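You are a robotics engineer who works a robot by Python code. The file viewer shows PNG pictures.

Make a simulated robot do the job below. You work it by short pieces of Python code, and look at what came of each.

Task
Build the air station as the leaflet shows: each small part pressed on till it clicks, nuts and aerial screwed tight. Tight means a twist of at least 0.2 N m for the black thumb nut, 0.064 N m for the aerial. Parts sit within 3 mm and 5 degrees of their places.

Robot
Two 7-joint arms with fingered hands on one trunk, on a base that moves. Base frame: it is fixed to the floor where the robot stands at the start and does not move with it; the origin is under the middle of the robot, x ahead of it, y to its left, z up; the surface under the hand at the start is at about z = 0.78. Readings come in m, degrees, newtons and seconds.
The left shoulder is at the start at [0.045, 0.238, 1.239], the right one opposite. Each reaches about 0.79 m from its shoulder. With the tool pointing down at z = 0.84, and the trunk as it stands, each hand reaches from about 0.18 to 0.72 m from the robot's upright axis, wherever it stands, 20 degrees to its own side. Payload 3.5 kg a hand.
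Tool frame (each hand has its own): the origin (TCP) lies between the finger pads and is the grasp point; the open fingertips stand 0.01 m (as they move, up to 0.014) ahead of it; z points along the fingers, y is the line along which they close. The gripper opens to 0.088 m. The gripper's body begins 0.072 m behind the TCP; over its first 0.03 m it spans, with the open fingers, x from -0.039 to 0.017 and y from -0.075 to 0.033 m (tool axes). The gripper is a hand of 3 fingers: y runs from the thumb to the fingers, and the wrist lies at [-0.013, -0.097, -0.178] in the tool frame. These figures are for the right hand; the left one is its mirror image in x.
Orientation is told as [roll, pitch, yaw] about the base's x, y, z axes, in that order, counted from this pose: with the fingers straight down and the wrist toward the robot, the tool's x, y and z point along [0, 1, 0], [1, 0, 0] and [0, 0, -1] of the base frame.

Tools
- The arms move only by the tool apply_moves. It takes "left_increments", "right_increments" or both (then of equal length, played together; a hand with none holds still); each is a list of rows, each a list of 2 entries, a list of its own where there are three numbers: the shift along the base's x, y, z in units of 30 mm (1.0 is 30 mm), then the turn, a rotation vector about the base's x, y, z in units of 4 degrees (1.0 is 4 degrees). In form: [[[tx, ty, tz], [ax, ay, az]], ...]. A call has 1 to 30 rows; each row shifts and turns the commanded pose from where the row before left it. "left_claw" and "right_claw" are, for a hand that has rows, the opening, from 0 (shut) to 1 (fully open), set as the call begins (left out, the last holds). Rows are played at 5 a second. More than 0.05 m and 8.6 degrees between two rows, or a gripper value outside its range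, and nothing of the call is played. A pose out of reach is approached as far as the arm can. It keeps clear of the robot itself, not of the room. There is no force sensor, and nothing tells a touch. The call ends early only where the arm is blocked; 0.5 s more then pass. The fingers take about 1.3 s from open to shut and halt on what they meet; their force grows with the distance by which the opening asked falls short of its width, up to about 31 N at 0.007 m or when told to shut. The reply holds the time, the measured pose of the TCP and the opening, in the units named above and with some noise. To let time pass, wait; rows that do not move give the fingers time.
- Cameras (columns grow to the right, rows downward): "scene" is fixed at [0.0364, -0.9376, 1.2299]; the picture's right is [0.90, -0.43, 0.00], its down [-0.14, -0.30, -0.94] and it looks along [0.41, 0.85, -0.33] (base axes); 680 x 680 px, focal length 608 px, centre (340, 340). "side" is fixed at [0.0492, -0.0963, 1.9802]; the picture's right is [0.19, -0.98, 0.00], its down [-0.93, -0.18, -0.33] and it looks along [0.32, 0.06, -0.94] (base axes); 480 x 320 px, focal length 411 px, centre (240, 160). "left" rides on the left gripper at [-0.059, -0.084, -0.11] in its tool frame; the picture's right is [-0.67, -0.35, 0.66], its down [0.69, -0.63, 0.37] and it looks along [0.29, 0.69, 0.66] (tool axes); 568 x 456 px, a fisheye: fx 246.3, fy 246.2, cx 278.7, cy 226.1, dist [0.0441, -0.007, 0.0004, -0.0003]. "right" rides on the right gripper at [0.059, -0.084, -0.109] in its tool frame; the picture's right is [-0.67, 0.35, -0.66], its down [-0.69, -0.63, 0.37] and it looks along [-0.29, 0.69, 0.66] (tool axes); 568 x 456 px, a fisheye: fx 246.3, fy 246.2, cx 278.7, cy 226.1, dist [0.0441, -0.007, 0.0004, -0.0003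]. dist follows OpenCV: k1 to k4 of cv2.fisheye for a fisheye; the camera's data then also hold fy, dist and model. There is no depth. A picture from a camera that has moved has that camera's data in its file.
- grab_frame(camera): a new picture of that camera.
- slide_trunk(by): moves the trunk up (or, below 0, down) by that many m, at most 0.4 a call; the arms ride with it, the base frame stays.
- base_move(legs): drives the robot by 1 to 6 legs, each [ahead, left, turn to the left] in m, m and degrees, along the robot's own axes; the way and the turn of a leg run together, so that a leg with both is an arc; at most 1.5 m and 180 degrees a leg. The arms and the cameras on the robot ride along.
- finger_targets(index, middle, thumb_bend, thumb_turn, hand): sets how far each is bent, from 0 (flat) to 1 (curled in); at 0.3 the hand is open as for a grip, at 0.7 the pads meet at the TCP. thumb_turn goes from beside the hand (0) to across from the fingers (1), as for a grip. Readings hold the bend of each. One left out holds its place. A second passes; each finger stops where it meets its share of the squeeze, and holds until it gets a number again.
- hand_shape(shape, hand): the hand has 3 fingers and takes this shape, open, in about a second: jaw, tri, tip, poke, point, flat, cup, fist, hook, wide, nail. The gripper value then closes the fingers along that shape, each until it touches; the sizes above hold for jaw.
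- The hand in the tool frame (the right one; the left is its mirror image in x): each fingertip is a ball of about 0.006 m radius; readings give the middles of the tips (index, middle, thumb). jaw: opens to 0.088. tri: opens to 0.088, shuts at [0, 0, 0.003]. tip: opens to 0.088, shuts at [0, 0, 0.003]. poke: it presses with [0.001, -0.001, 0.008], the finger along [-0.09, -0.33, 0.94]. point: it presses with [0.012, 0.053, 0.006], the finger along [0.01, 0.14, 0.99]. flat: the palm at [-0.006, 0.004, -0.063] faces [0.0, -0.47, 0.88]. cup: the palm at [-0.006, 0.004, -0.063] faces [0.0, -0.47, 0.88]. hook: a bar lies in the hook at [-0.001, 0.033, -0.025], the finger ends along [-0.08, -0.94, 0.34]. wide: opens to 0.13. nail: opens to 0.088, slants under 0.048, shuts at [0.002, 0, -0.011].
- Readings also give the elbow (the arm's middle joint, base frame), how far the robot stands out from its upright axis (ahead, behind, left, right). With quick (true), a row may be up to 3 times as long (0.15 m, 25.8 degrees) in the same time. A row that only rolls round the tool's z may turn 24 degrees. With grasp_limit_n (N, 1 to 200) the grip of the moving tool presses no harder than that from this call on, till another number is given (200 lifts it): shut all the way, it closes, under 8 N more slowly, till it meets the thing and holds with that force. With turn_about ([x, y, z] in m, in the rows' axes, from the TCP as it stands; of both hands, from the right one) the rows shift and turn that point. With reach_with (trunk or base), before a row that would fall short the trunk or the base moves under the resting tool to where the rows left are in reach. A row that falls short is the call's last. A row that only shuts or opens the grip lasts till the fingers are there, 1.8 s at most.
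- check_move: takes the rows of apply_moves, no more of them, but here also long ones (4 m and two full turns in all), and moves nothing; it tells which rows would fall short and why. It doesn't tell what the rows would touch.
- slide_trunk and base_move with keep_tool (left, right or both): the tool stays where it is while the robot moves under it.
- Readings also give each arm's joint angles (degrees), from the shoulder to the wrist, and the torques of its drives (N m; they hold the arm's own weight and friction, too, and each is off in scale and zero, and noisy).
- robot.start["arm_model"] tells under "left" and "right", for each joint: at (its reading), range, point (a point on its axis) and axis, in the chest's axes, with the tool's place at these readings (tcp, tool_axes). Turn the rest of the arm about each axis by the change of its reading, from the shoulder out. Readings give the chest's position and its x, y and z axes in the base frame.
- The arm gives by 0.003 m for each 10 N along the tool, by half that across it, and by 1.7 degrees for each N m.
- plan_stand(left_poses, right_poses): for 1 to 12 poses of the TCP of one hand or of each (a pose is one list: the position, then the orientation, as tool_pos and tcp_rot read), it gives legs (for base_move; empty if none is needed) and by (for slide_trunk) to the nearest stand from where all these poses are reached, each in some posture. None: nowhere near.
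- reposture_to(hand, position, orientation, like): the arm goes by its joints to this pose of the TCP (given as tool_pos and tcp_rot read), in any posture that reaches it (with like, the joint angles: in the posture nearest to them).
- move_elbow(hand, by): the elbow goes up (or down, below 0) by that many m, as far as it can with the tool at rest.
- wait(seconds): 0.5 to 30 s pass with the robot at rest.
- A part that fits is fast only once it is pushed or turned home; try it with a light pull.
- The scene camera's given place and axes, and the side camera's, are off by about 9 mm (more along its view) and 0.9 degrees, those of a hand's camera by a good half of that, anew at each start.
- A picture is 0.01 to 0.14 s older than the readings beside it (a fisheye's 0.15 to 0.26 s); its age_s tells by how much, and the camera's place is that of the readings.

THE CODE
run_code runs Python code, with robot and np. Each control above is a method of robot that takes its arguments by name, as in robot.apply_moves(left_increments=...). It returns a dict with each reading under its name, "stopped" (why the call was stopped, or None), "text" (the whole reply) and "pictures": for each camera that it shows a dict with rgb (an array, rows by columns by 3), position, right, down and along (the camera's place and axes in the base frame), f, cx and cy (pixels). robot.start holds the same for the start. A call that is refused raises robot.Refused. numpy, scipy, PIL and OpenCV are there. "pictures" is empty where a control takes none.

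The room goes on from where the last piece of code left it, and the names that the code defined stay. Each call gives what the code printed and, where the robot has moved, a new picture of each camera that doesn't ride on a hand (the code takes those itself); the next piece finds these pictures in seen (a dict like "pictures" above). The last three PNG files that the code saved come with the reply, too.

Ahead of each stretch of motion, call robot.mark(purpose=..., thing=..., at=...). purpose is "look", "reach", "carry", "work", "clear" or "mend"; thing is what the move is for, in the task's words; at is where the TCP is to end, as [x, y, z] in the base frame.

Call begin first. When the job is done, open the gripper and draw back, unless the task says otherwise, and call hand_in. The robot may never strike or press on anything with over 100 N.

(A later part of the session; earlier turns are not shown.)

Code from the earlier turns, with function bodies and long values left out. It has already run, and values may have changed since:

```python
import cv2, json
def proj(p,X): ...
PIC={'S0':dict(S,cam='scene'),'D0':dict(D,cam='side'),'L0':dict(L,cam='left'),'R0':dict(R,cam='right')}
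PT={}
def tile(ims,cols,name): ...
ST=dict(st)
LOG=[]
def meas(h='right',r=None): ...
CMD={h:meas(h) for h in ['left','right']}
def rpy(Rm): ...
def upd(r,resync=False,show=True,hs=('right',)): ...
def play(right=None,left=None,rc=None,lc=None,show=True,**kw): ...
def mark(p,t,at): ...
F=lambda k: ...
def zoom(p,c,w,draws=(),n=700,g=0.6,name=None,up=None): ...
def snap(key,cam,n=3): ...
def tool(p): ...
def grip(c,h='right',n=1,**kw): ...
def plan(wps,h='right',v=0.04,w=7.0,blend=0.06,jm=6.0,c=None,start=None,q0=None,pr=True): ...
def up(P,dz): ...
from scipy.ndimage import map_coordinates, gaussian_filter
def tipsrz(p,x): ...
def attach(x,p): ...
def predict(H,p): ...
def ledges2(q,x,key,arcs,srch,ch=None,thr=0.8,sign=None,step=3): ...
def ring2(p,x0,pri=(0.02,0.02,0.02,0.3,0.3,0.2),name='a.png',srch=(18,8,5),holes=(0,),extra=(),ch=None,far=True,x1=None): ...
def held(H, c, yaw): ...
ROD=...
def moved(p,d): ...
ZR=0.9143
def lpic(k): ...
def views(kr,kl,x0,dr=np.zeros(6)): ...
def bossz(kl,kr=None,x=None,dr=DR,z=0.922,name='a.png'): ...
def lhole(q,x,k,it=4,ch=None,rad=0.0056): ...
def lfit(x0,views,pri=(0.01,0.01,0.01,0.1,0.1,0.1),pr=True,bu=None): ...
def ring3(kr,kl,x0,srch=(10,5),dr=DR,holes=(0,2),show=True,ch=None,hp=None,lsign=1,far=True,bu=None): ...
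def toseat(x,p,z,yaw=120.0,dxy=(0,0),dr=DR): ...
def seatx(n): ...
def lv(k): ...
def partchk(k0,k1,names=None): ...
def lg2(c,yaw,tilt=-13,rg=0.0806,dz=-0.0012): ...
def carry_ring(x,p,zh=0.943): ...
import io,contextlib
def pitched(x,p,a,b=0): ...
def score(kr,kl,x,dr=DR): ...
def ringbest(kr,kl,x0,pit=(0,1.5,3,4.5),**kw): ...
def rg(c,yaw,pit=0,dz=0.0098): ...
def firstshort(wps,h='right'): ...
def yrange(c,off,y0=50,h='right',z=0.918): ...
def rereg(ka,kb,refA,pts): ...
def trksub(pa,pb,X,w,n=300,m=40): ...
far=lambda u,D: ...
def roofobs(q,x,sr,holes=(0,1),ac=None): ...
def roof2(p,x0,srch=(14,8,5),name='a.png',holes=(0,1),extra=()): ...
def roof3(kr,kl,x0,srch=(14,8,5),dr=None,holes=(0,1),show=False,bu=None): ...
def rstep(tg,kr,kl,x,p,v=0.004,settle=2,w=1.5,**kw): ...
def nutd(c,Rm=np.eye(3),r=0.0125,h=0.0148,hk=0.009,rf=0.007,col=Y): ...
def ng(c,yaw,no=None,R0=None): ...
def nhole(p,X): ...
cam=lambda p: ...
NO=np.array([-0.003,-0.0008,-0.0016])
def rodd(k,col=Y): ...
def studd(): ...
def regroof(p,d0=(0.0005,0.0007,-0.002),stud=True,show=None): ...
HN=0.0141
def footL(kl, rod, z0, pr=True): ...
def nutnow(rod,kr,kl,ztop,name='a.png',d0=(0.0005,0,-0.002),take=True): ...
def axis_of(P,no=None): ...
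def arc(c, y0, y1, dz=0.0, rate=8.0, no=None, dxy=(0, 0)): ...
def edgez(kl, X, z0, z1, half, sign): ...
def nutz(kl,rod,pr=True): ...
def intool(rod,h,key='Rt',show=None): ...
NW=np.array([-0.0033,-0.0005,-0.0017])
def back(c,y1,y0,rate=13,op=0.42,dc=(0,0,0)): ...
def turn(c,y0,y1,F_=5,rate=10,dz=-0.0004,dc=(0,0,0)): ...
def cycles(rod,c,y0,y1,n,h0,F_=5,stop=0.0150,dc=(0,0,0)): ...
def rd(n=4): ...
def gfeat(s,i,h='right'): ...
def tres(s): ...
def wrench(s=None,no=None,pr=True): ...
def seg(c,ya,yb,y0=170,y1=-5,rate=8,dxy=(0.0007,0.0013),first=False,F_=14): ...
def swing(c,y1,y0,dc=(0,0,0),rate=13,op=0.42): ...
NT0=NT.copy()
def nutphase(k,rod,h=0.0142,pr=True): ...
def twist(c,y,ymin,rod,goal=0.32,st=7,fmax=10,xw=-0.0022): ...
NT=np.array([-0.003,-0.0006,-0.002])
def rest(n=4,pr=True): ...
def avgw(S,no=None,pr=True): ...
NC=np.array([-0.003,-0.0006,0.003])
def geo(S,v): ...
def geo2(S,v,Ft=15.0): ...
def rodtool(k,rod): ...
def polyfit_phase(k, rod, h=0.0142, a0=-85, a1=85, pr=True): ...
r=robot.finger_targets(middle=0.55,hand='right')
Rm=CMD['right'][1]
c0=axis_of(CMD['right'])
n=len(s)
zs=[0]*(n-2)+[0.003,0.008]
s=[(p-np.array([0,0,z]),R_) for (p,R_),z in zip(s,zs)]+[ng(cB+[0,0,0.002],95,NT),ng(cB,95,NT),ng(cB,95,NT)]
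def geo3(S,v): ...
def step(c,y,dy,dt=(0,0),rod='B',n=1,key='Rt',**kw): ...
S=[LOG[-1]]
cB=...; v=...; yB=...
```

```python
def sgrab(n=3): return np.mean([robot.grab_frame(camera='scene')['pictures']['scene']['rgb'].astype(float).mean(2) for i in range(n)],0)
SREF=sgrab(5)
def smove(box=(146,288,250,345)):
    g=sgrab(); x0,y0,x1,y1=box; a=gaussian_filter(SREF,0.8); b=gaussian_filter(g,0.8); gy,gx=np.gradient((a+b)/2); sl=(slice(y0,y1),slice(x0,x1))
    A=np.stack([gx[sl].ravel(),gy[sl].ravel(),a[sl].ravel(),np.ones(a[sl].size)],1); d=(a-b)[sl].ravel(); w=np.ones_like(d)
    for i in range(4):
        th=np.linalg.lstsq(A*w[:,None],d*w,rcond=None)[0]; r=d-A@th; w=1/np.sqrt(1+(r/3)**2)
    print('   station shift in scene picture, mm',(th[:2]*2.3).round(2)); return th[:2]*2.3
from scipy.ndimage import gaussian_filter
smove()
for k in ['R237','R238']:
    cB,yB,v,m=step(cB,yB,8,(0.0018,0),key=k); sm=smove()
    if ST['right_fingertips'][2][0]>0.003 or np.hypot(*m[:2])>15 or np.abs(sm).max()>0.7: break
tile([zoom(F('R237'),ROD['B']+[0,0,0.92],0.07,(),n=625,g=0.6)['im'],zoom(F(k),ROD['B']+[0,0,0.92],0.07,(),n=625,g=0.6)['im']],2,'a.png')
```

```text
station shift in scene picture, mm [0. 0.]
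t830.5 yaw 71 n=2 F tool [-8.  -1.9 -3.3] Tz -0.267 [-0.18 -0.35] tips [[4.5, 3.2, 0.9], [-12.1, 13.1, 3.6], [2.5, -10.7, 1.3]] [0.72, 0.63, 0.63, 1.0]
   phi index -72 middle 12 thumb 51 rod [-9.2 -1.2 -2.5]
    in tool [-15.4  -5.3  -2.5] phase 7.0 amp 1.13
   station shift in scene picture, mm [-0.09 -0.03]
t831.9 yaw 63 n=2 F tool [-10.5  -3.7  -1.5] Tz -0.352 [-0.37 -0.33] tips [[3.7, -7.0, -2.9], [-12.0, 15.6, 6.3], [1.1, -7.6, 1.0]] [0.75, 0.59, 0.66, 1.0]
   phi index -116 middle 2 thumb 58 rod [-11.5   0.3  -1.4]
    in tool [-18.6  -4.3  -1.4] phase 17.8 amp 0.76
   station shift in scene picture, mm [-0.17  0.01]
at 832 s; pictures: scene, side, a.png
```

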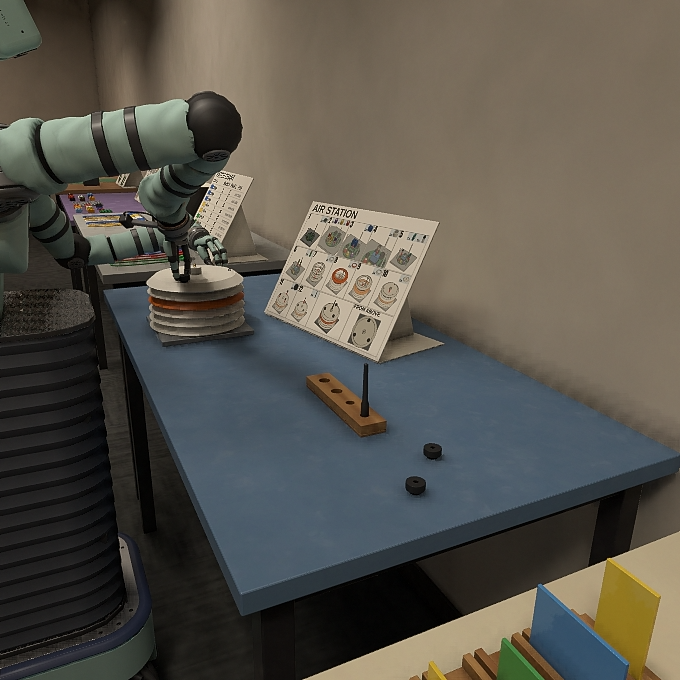

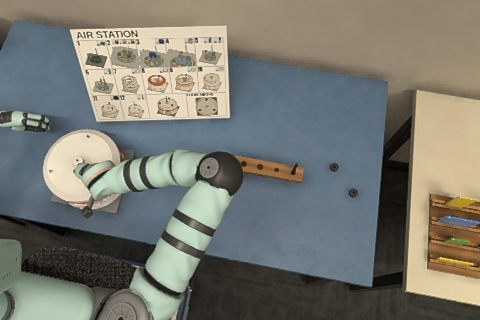

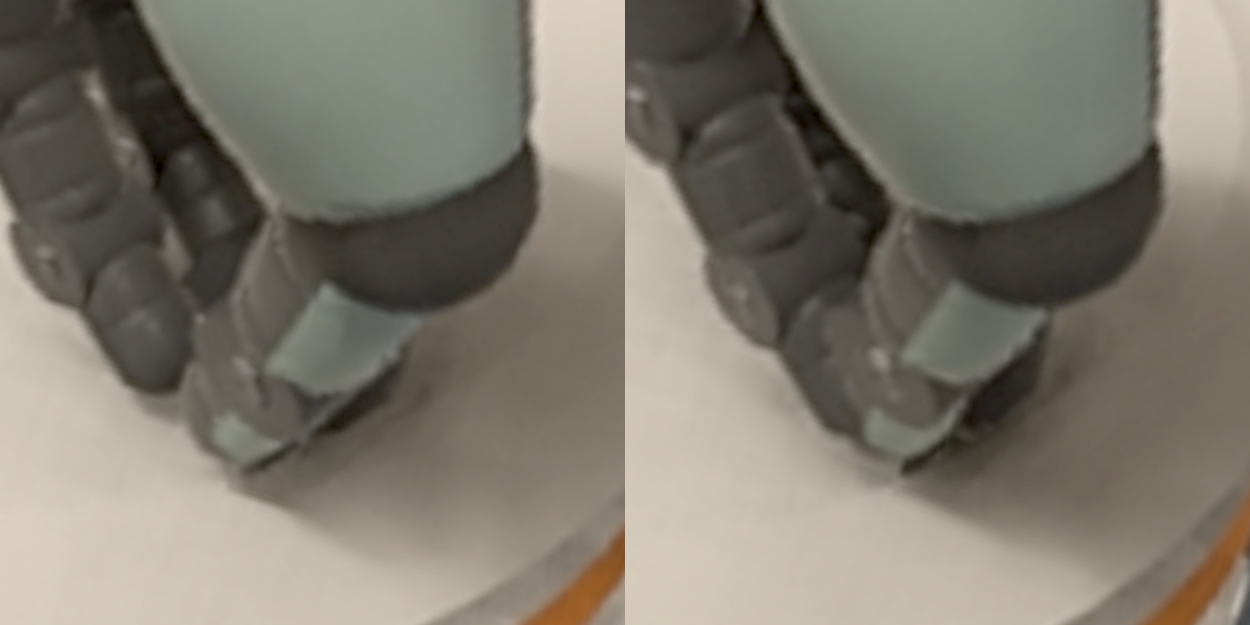

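```python
def axw(S,v): return avgw(S,np.array([v[0]+0.0011,v[1],0.003]))
axw(LOG[-2:],v); axw(LOG[-4:-2],rodtool('R237','B'))
for s in LOG[-4:]: print(tres(s).round(2))
NT=np.array([-0.006,-0.0006,-0.002]); cB=axis_of(CMD['right'])
cB,yB,v,m=step(cB,yB,7,(0,0),key='R239',n=3); axw(LOG[-4:],v); smove()
for s in LOG[-4:]: print(tres(s).round(2),wrench(s,np.array([v[0]+0.0011,v[1],0.003]),pr=False).round(2))
```

```text
t831.9 yaw 63 n=2 F tool [-10.5  -3.9  -1.7] Tz -0.320 [-0.34 -0.3 ] tips [[3.7, -7.0, -2.9], [-12.0, 15.6, 6.3], [1.1, -7.6, 1.0]] [0.75, 0.59, 0.66, 1.0]
t830.5 yaw 71 n=2 F tool [-7.9 -2.  -3.4] Tz -0.270 [-0.2  -0.34] tips [[4.5, 3.2, 0.9], [-12.1, 13.1, 3.6], [2.5, -10.7, 1.3]] [0.72, 0.63, 0.63, 1.0]
[ 1.21  1.72  1.12 -2.31 -0.59 -0.61 -0.  ]
[ 1.65  4.35  0.01 -4.08 -0.92 -2.62 -0.22]
[-0.04  3.62 -0.69 -3.24 -0.73 -2.58 -0.19]
[ 0.77  3.72 -0.99 -3.25 -0.61 -2.5  -0.2 ]
t834.2 yaw 56 n=4 F tool [-9.4  0.8 -0.8] Tz -0.381 [-0.32 -0.36 -0.45 -0.4 ] tips [[3.4, -7.7, -2.1], [-12.0, 15.6, 6.3], [0.2, -7.9, 0.4]] [0.75, 0.58, 0.66, 1.0]
   phi index -121 middle 3 thumb 52 rod [-11.2   1.2  -1.3]
    in tool [-21.9   5.6  -1.4] phase 4.9 amp 0.90
t834.2 yaw 56 n=4 F tool [-9.4  0.6 -1. ] Tz -0.372 [-0.31 -0.35 -0.44 -0.39] tips [[3.4, -7.7, -2.1], [-12.0, 15.6, 6.3], [0.2, -7.9, 0.4]] [0.75, 0.58, 0.66, 1.0]
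   station shift in scene picture, mm [-0.39  0.03]
[ 0.82  2.81 -0.47 -3.57 -0.91 -2.37 -0.18] [ 8.7  -4.81  0.54 -0.13 -0.2  -0.31]
[ 1.13  2.92 -0.18 -3.3  -0.79 -2.23 -0.12] [ 7.72 -5.29  1.98 -0.13 -0.17 -0.35]
[ 0.68  2.69 -0.26 -3.5  -0.78 -2.25 -0.05] [ 8.09 -4.5   0.83 -0.14 -0.19 -0.44]
[ 0.85  2.61 -0.42 -3.58 -0.8  -2.23 -0.09] [ 8.31 -4.25  0.36 -0.13 -0.17 -0.39]
at 834 s; pictures: scene, side
```

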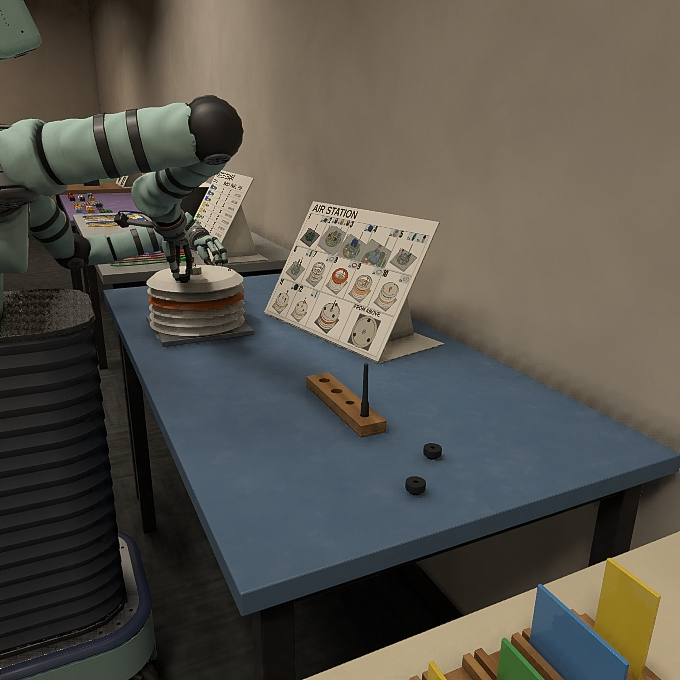

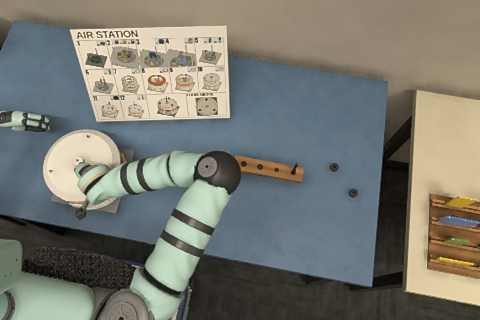

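```python
mark('clear','thumb nut 1',CMD['right'][0]+[0,0,0.03])
p0,R0_=CMD['right']
play(right=[(p0-R0_[:,0]*0.002,R0_),(p0-R0_[:,0]*0.003,R0_),(p0-R0_[:,0]*0.003,R0_),(p0-R0_[:,0]*0.003,R0_),(p0-R0_[:,0]*0.003,R0_)],rc=0.45,grasp_limit_n=200)
snap('R240','right',n=5); print((rodtool('R240','B')*1000).round(1),ST['right_fingertips']); nutphase('R240','B'); polyfit_phase('R240','B',a1=10); smove()
tile([zoom(F('R233'),ROD['B']+[0,0,0.92],0.05,(),n=625,g=0.6)['im'],zoom(F('R240'),ROD['B']+[0,0,0.92],0.05,(),n=625,g=0.6)['im']],2,'a.png')
```

```text
t835.8 right [0.2935 0.3347 0.9218] [ 0.2 -0.2 55.9] err mm [ 0.6 -0.4  1.4] w 0.041 q [103, 46, -97, 129, 64, -55, 84] el [0.28, -0.01, 1.21]
[-4.9  0.6 -1.2] [[0.0046, 0.0253, 0.0035], [-0.0095, 0.0261, 0.003], [0.001, -0.0273, 0.0014]]
    in tool [-5.7  0.5 -1.2] phase 28.7 amp 0.12
R240 phase 28.7 amp 0.12 r 13.20 n 71
   station shift in scene picture, mm [0.04 0.15]
at 836 s; pictures: scene, side, a.png
```

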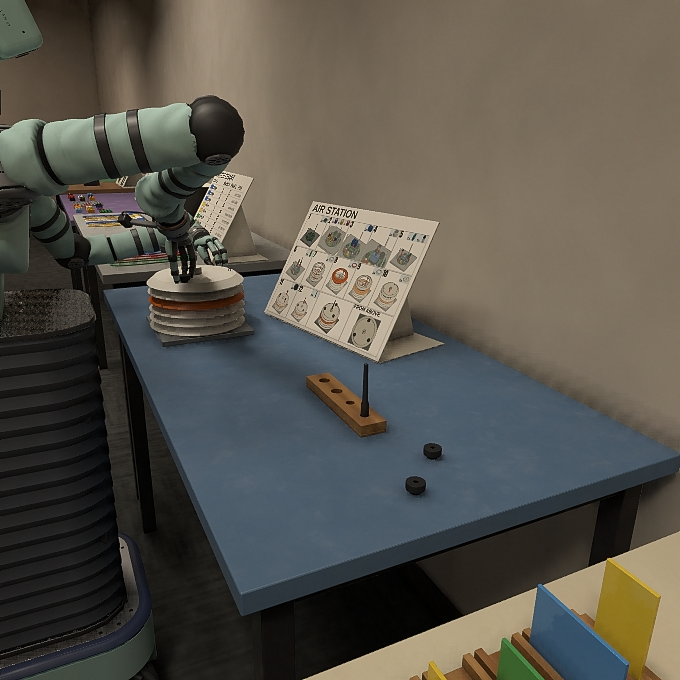

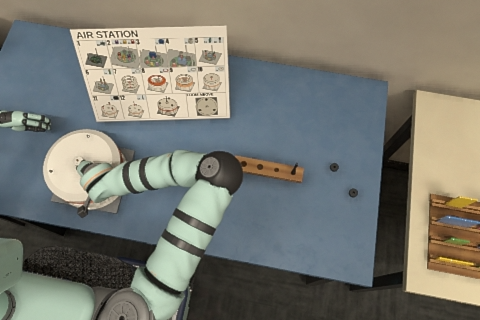

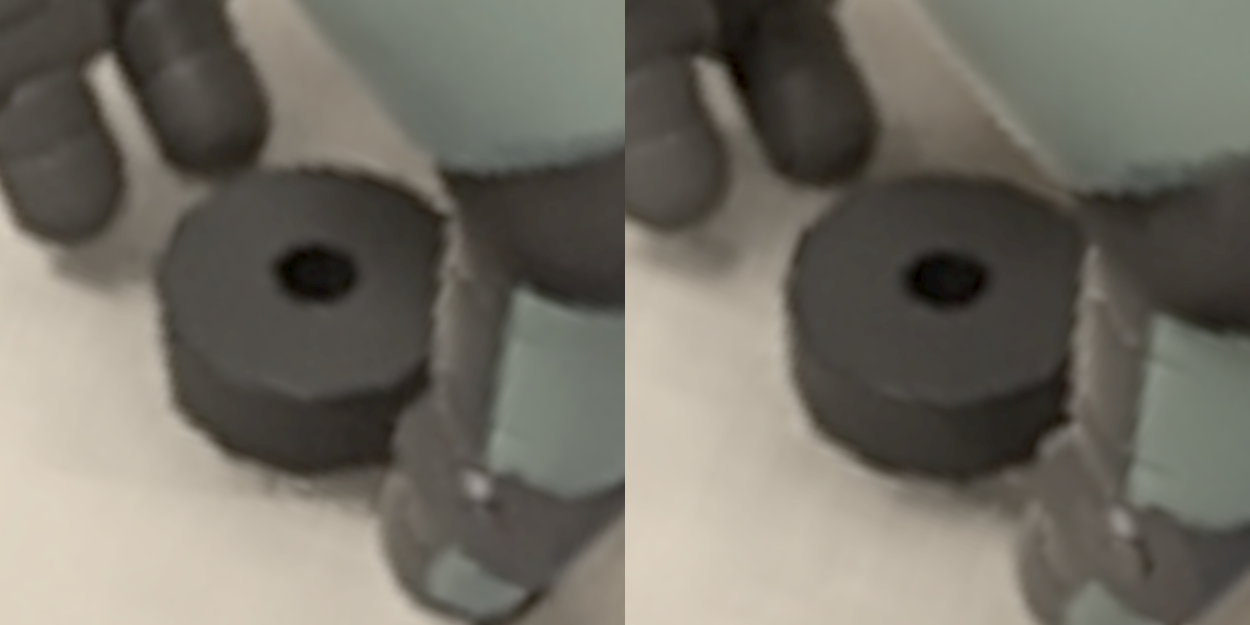

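```python
def rect(k,rod,h=0.0142,dz=0.0,n=500,s=0.036,ph=None):
    p=F(k)
    with contextlib.redirect_stdout(io.StringIO()): d=regroof(p)
    pp=moved(p,d); c=nhole(pp,np.r_[ROD[rod][:2],0.9074+h]); u=np.linspace(s/2,-s/2,n); X,Y_=np.meshgrid(u,u,indexing='ij')
    P=c+np.stack([X,Y_,0*X+dz],-1); U=proj(pp,P); g=pp['rgb'].astype(float).mean(2); V=map_coordinates(g,[U[...,1],U[...,0]],order=3)
    V=(np.clip((V-5)/70,0,1)**0.7*255).astype(np.uint8); im=np.dstack([V]*3).copy()
    for a in range(0,360,30):
        q=[(int(n/2-r*np.sin(np.radians(a))/s*n),int(n/2-r*np.cos(np.radians(a))/s*n)) for r in (0.0085,0.0105)]; cv2.line(im,q[0],q[1],(255,255,0),1)
    return im
tile([rect(k,'B') for k in ['R224','R231','R233','R240']]+[rect(k,'B',dz=-0.009) for k in ['R233','R240']],3,'a.png')
```

```text
at 836 s; pictures: a.png
```

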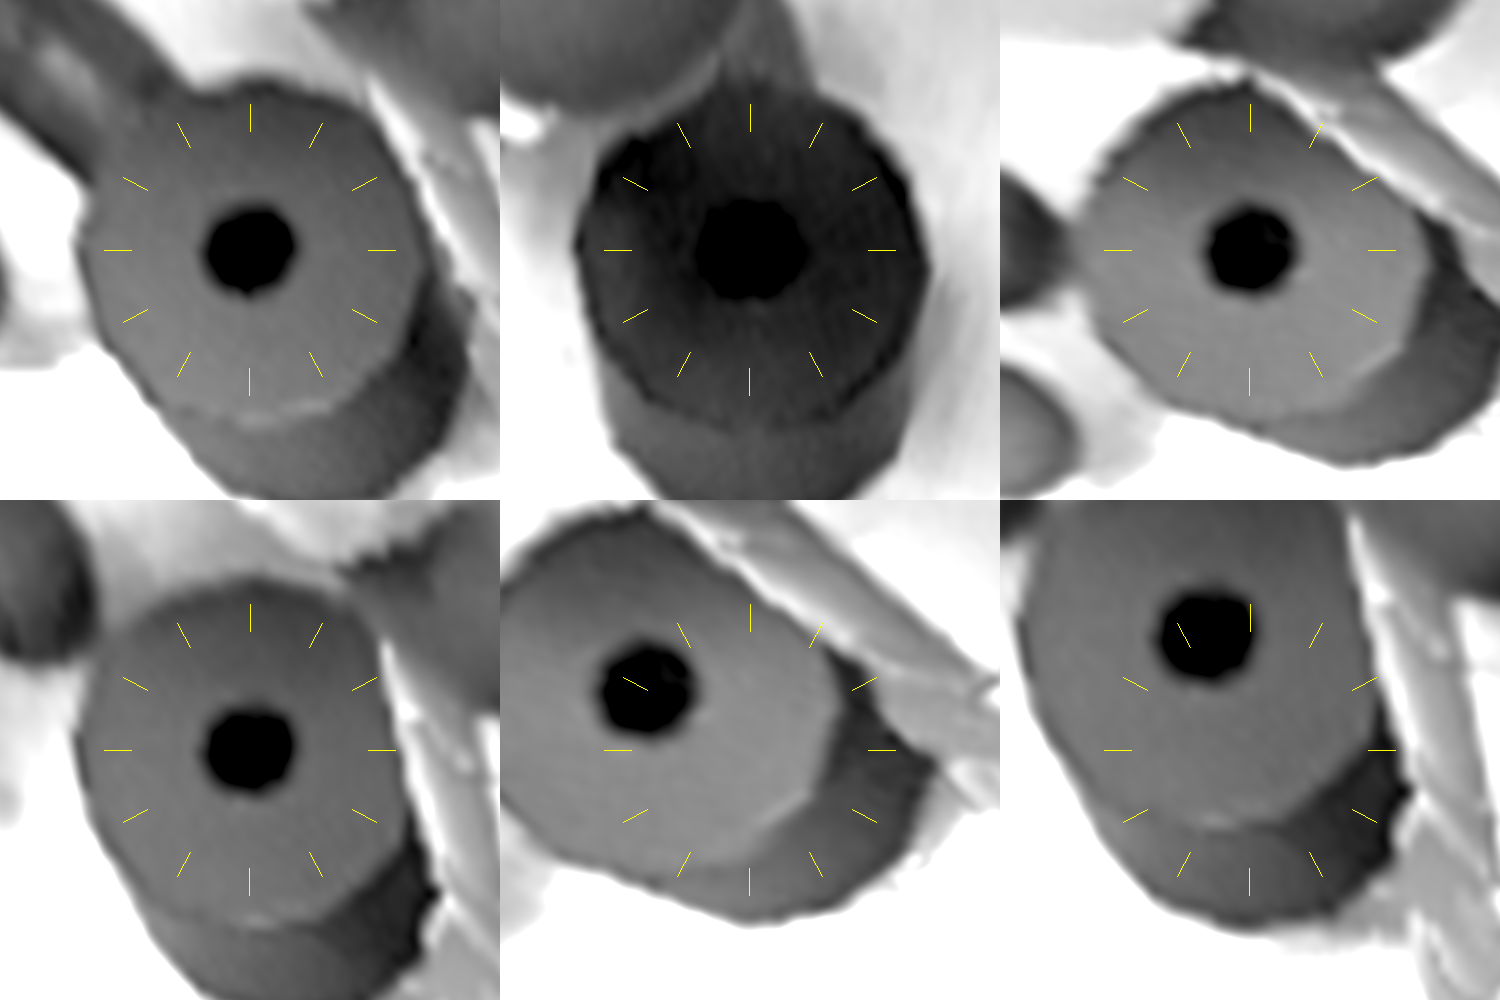

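```python
X2=np.array(PT['nut2']); print(X2,PT['nut3'],HN,NO)
G=ng(X2,-65); 
wps=[up(CMD['right'],0.035),ng((0.40,0.12,0.965),10),ng((0.487,-0.275,0.925),-62),up(G,0.06),up(G,0.024)]
print(firstshort(wps))
s=plan(wps,v=0.04,w=8,blend=0.03,jm=7.5)
P_=np.array([x[0] for x in s]); print(P_.round(3))
```

```text
[ 0.4975 -0.3056  0.7955] [ 0.4283 -0.37    0.7955] 0.0141 [-0.003  -0.0008 -0.0016]
(None, '')
rows 24 q2 max 90 q range [78, 46, -111, 46, 64, -63, 81] [108, 90, -96, 134, 95, -49, 103] end [78, 66, -110, 46, 95, -49, 92] ikerr 0.0001 elbow z min 1.13 end el [ 0.21 -0.14  1.13]
[[ 0.293  0.335  0.937]
 [ 0.3    0.322  0.954]
 [ 0.318  0.286  0.957]
 [ 0.336  0.251  0.959]
 [ 0.353  0.215  0.96 ]
 [ 0.371  0.18   0.961]
 [ 0.389  0.145  0.963]
 [ 0.403  0.109  0.962]
 [ 0.412  0.07   0.958]
 [ 0.421  0.032  0.954]
 [ 0.429 -0.006  0.95 ]
 [ 0.438 -0.045  0.947]
 [ 0.447 -0.083  0.943]
 [ 0.455 -0.121  0.939]
 [ 0.464 -0.158  0.935]
 [ 0.471 -0.191  0.932]
 [ 0.478 -0.22   0.929]
 [ 0.484 -0.247  0.926]
 [ 0.489 -0.269  0.918]
 [ 0.494 -0.285  0.899]
 [ 0.498 -0.296  0.874]
 [ 0.5   -0.304  0.847]
 [ 0.501 -0.305  0.829]
 [ 0.501 -0.305  0.818]]
at 836 s; pictures: scene, side
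```

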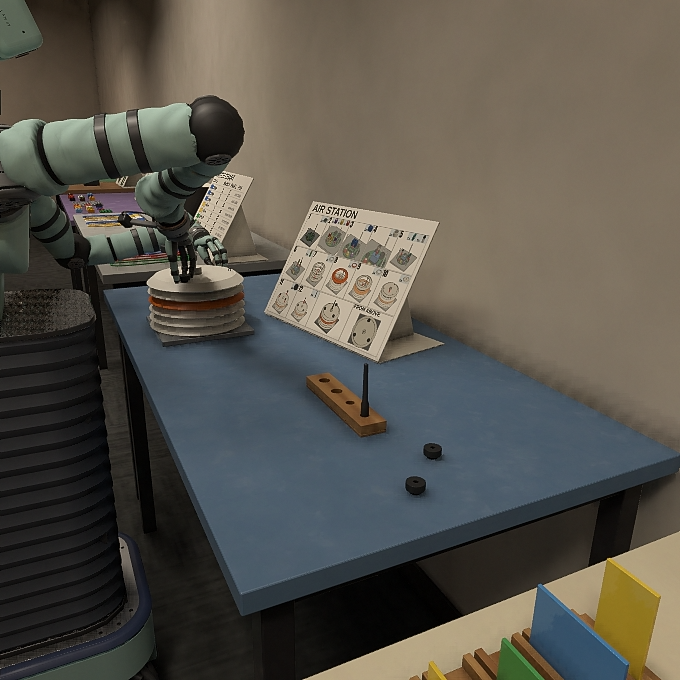

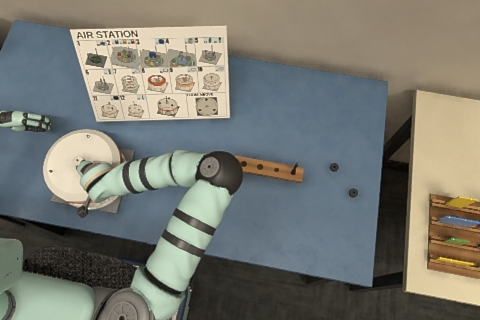

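```python
mark('reach','thumb nut 2',G[0])
play(right=s+[s[-1]],rc=0.45)
snap('R241','right'); p=F('R241'); t,Rm=tool(p); c=nhole(p,X2); print(c,(c-X2)*1000,'in tool',(Rm.T@(c-t)*1000).round(1))
tile([zoom(p,X2,0.09,nutd(c,np.eye(3),h=HN,rf=0.0076),n=625,g=0.6)['im']],1,'a.png')
```

```text
t841.7 right [ 0.5008 -0.3056  0.8184] [ -0.1  -0.4 -64.9] err mm [ 0.2 -0.5  0.5] w 0.0405 q [80, 68, -111, 49, 93, -49, 95] el [0.21, -0.14, 1.14]
[ 0.4957 -0.306   0.7955] [-1.8372 -0.3429  0.    ] in tool [-5.1 -2.  22.9]
at 842 s; pictures: scene, side, a.png
```

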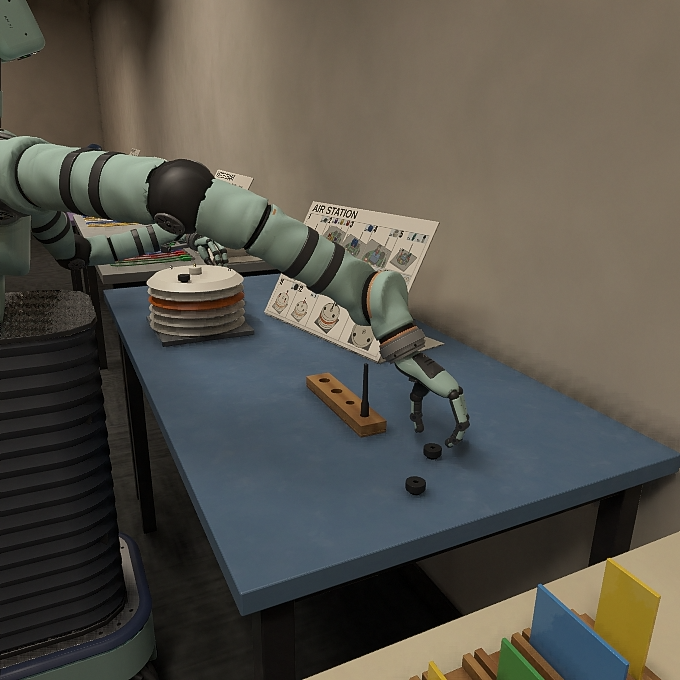

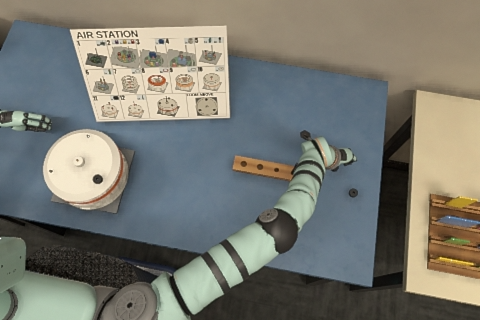

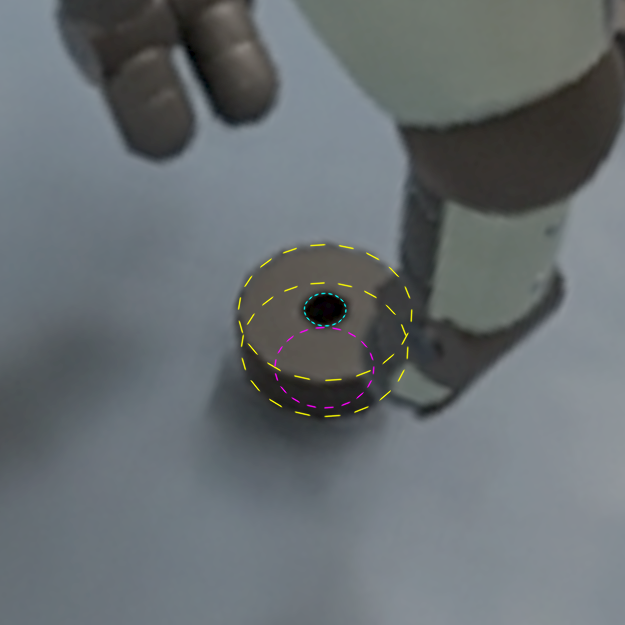

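```python
e=meas('right')[0]-CMD['right'][0]
G=ng(c-e*0.7,-65); mark('reach','thumb nut 2',G[0])
play(right=[up(G,0.014),up(G,0.005),up(G,0.001),G],show=False)
grip(0.0,grasp_limit_n=3)
snap('R242','right'); p=F('R242'); t,Rm=tool(p); c2=nhole(p,c); print(c2,(c2-c)*1000,'in tool',(Rm.T@(c2-t)*1000).round(1),ST['right_fingertips'])
tile([zoom(p,c,0.07,nutd(c2,np.eye(3),h=HN,rf=0.0076),n=625,g=0.6)['im']],1,'a.png')
```

```text
t844.1 right [ 0.5007 -0.3043  0.7949] [ -0.1  -0.4 -64.9] err mm [2.1 0.8 1.4] w 0.022 q [76, 65, -110, 45, 93, -47, 95] el [0.21, -0.14, 1.12]
[ 0.4966 -0.3052  0.7955] [0.9354 0.7366 0.    ] in tool [-3.8 -0.8 -0.9] [[0.0042, 0.016, 0.0028], [-0.0089, 0.0165, 0.003], [0.0003, -0.0189, 0.0033]]
at 844 s; pictures: scene, side, a.png
```

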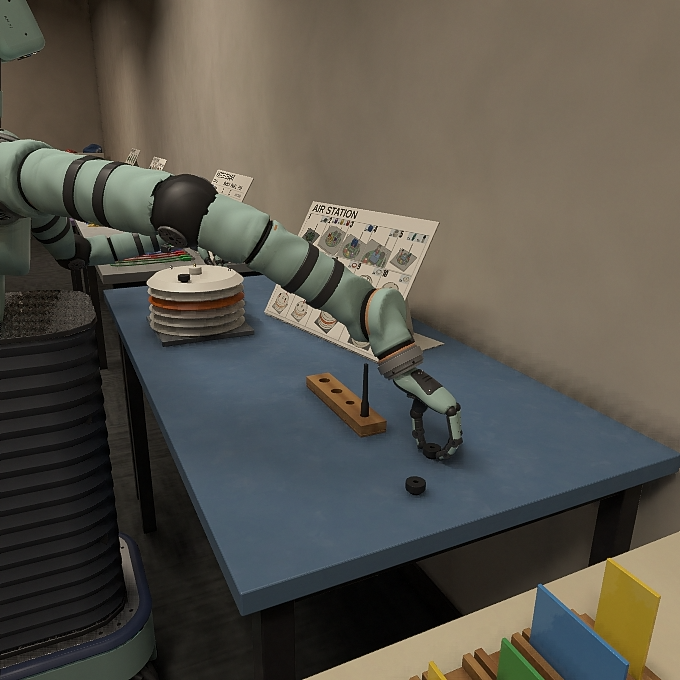

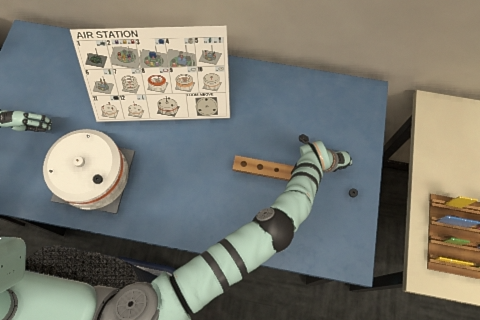

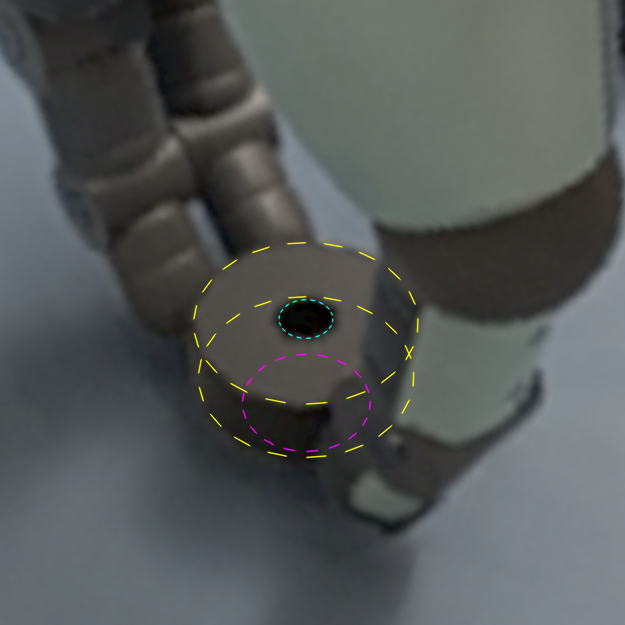

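```python
NOc=np.array([-0.003,-0.0008,-0.001])
T=ROD['C']*[1,1,0]+[0,0,ZR+HN]; print(T,ROD['C'])
P=ng(T,140,NOc)
wps=[up(CMD['right'],0.06),ng((0.485,-0.275,0.93),-55),ng((0.42,0.12,0.96),45),ng(T+[0.0,-0.04,0.03],125),up(P,0.010)]
print(firstshort(wps))
s=plan(wps,v=0.04,w=8,blend=0.03,jm=7.5)
print(np.array([np.r_[x[0],rpy(x[1])[2]] for x in s]).round(3)[::3])
```

```text
[0.4143 0.3999 0.9284] [0.4143 0.3999 0.    ]
(None, '')
rows 35 q2 max 93 q range [76, 12, -110, 45, 79, -108, -53] [102, 93, -65, 117, 151, -38, 96] end [92, 12, -65, 48, 151, -108, -53] ikerr 0.0001 elbow z min 1.12 end el [0.3  0.14 1.12]
[[  0.499  -0.305   0.811 -65.   ]
 [  0.492  -0.286   0.898 -59.004]
 [  0.479  -0.22    0.932 -41.498]
 [  0.462  -0.128   0.939 -18.296]
 [  0.446  -0.036   0.946   5.012]
 [  0.43    0.056   0.953  28.251]
 [  0.419   0.125   0.958  47.06 ]
 [  0.417   0.178   0.958  63.813]
 [  0.415   0.237   0.958  83.767]
 [  0.413   0.306   0.957 106.953]
 [  0.412   0.362   0.953 125.856]
 [  0.412   0.395   0.939 138.699]]
at 844 s; pictures: scene, side
```

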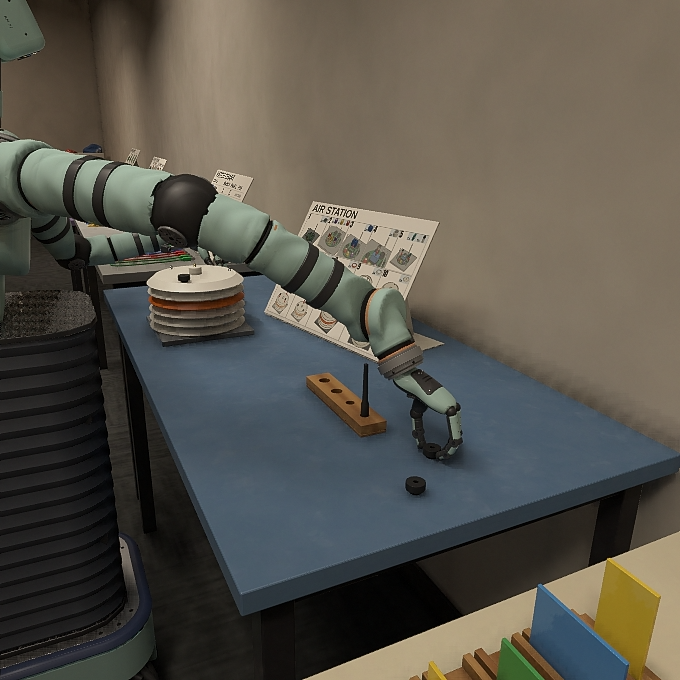

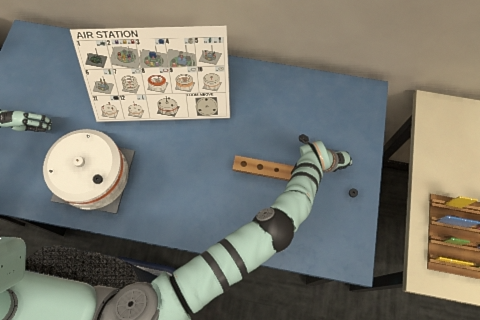

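```python
s=plan(wps,v=0.045,w=8.4,blend=0.03,jm=10)
mark('carry','thumb nut 2',P[0])
s=s+[s[-1]] if len(s)!=30 else s
print(len(s))
play(right=s)
c,d,p=nutnow('C','R243','L167',None)
```

```text
rows 30 q2 max 93 q range [76, 12, -110, 45, 79, -108, -53] [102, 93, -65, 117, 151, -38, 96] end [92, 12, -65, 48, 151, -108, -53] ikerr 0.0001 elbow z min 1.12 end el [0.3  0.14 1.12]
30
t850.7 right [0.4133 0.4019 0.9374] [  0.3  -0.2 139.9] err mm [1.5 3.8 0. ] w 0.0214 q [93, 12, -66, 47, 152, -108, -53] el [0.29, 0.14, 1.12]
reg mm [ 1.  -2.3 -1.2] n 98 med 0.81 | nut-rod mm [2.7 2.4] z 0.9388 in tool [-4.1 -0.4 -1.6]
at 851 s; pictures: scene, side, a.png
```

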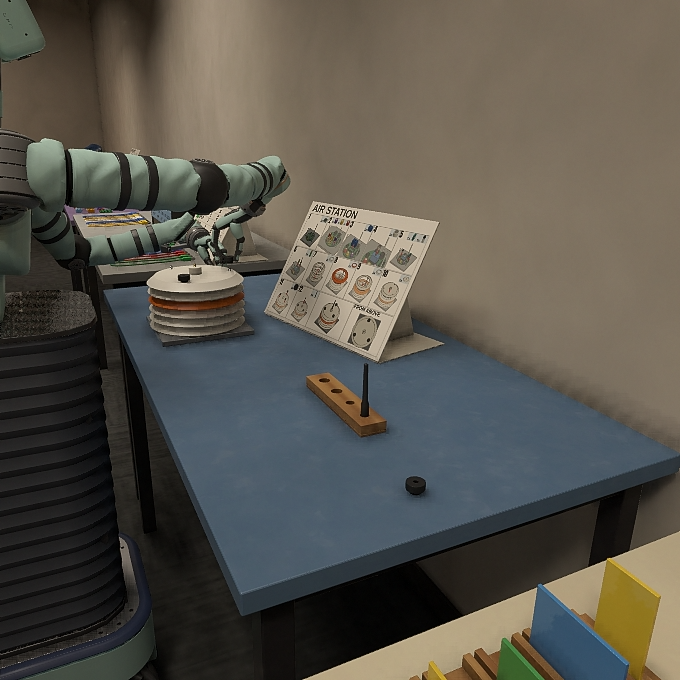

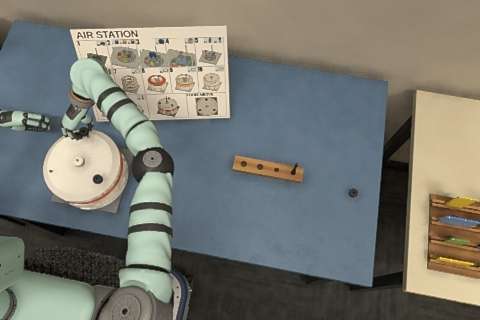

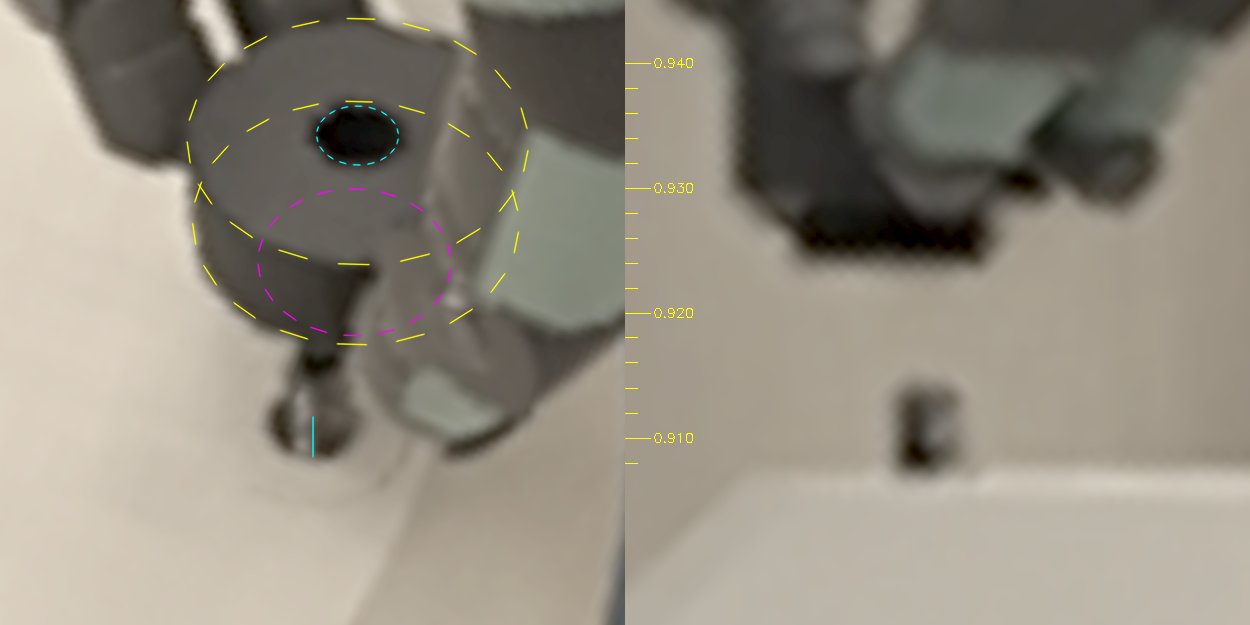

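```python
c,d,p=nutnow('C','R243','L167',None,name=None)
e=np.r_[(c-ROD['C'])[:2],0]; p0,R0_=CMD['right']
play(right=[(p0-e*0.7-[0,0,0.004],R0_),(p0-e-[0,0,0.0075],R0_),(p0-e-[0,0,0.0075],R0_)])
c,d,p=nutnow('C','R244','L168',None)
```

```text
reg mm [ 1.  -2.3 -1.2] n 98 med 0.79 | nut-rod mm [2.7 2.4] z 0.9388 in tool [-4.1 -0.4 -1.6]
t852.2 right [0.4102 0.396  0.9294] [  0.3  -0.2 139.9] err mm [ 1.1  0.3 -0.5] w 0.0214 q [92, 13, -66, 50, 150, -107, -53] el [0.3, 0.13, 1.11]
reg mm [ 1.7 -0.3 -1.1] n 92 med 0.77 | nut-rod mm [-0.1 -1.1] z 0.9305 in tool [-4.1 -0.4 -1.6]
at 852 s; pictures: scene, side, a.png
```

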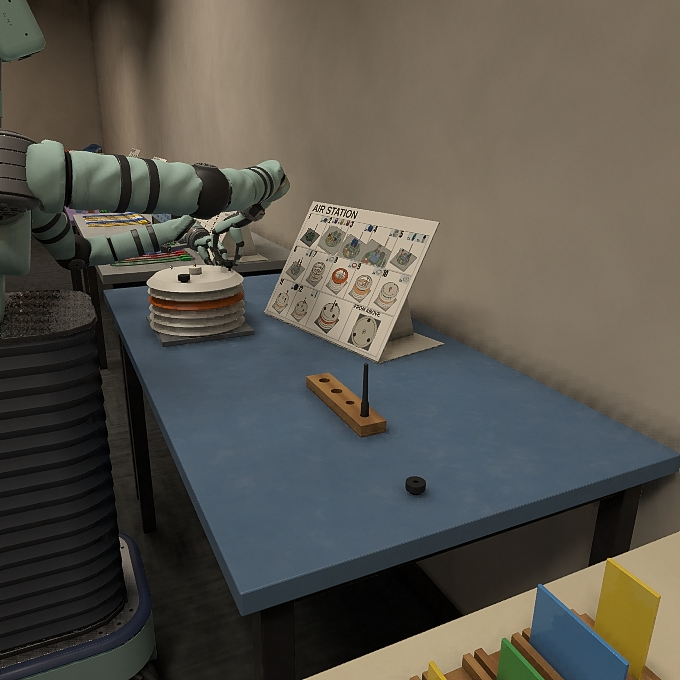

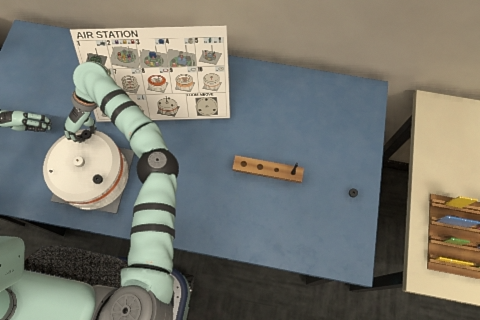

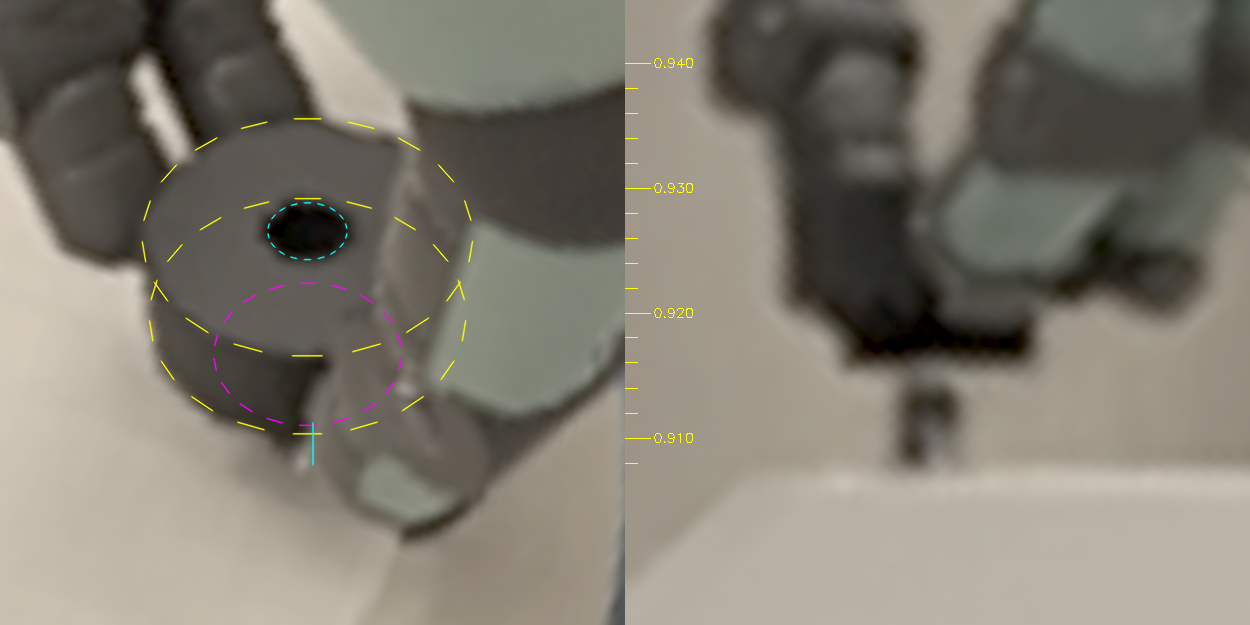

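```python
p0,R0_=CMD['right']; e=np.array([0.0004,0.0007,0])
play(right=[(p0+e-[0,0,0.001],R0_),(p0+e-[0,0,0.003],R0_),(p0+e-[0,0,0.0052],R0_),(p0+e-[0,0,0.0052],R0_)]); wrench()
c,d,p=nutnow('C','R245','L169',0.9255)
```

```text
t853.2 right [0.4101 0.3962 0.9256] [  0.3  -0.2 139.9] err mm [ 0.6 -0.2  0.9] w 0.0194 q [91, 13, -66, 49, 150, -107, -54] el [0.3, 0.13, 1.11]
t853.2 yaw 140 hand on thing: F [ 0.3 -1.6  0.1] T [ 0.03  0.01 -0.01] +-0.06
reg mm [ 1.4 -1.5 -1.8] n 95 med 0.67 | nut-rod mm [0.3 0. ] z 0.9255 in tool [-5.5  0.3 -1.6]
at 853 s; pictures: scene, side, a.png
```

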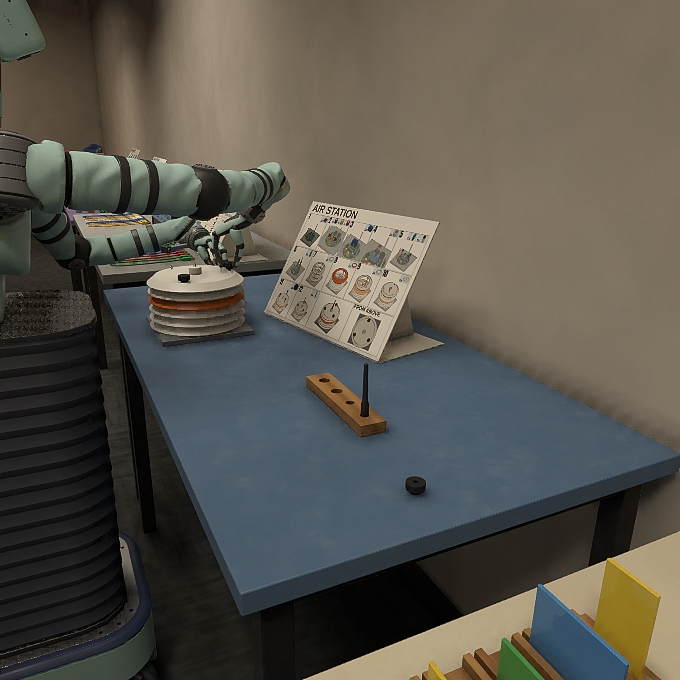

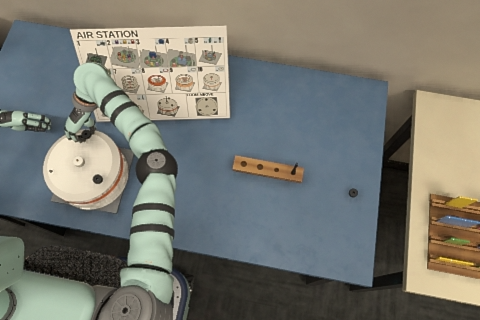

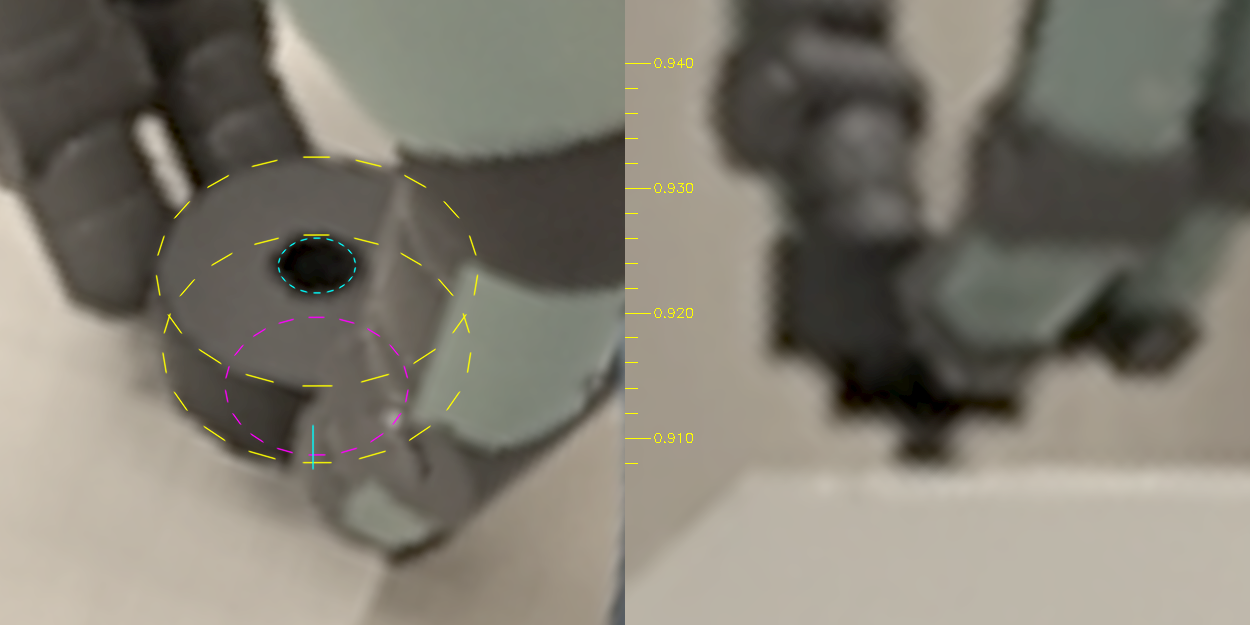

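```python
NT=NT0.copy(); v=np.array([-0.0055,0.0003,-0.0016]); Rm=CMD['right'][1]
c0=axis_of(CMD['right']); cs=c0+Rm@np.r_[(v-NW)[:2]*0.8,0]; print(c0,cs)
mark('work','thumb nut 2',ng(cs,-40,NT)[0])
s=arc(cs,140,-40,-0.0008,rate=10); print(firstshort(s[1::2]))
play(right=[ng(cs,140,NT)]+s+[s[-1]],rc=0.0,grasp_limit_n=5); wrench(); ce=axis_of(CMD['right'])
c,d,p=nutnow('C','R246','L170',0.9252); nutz('L170','C')
```

```text
[0.4117 0.3975 0.9263] [0.4124 0.3993 0.9263]
(None, '')
t857.8 right [0.4159 0.4027 0.9241] [  0.3  -0.6 -40.4] err mm [1.3 2.3 0.2] w 0.0175 q [113, 8, -97, 76, 114, -112, 168] el [0.28, 0.19, 1.2]
t857.8 yaw -40 hand on thing: F [-3.3 -3.5  0.5] T [-0.05 -0.04 -0.11] +-0.07
reg mm [ 1.7 -2.4 -0.2] n 51 med 0.55 | nut-rod mm [ 0.4 -3.3] z 0.9252 in tool [-4.3 -0.8 -1. ]
L170 top 926.06 roofline 907.81 diff 18.25
at 858 s; pictures: scene, side, a.png
```

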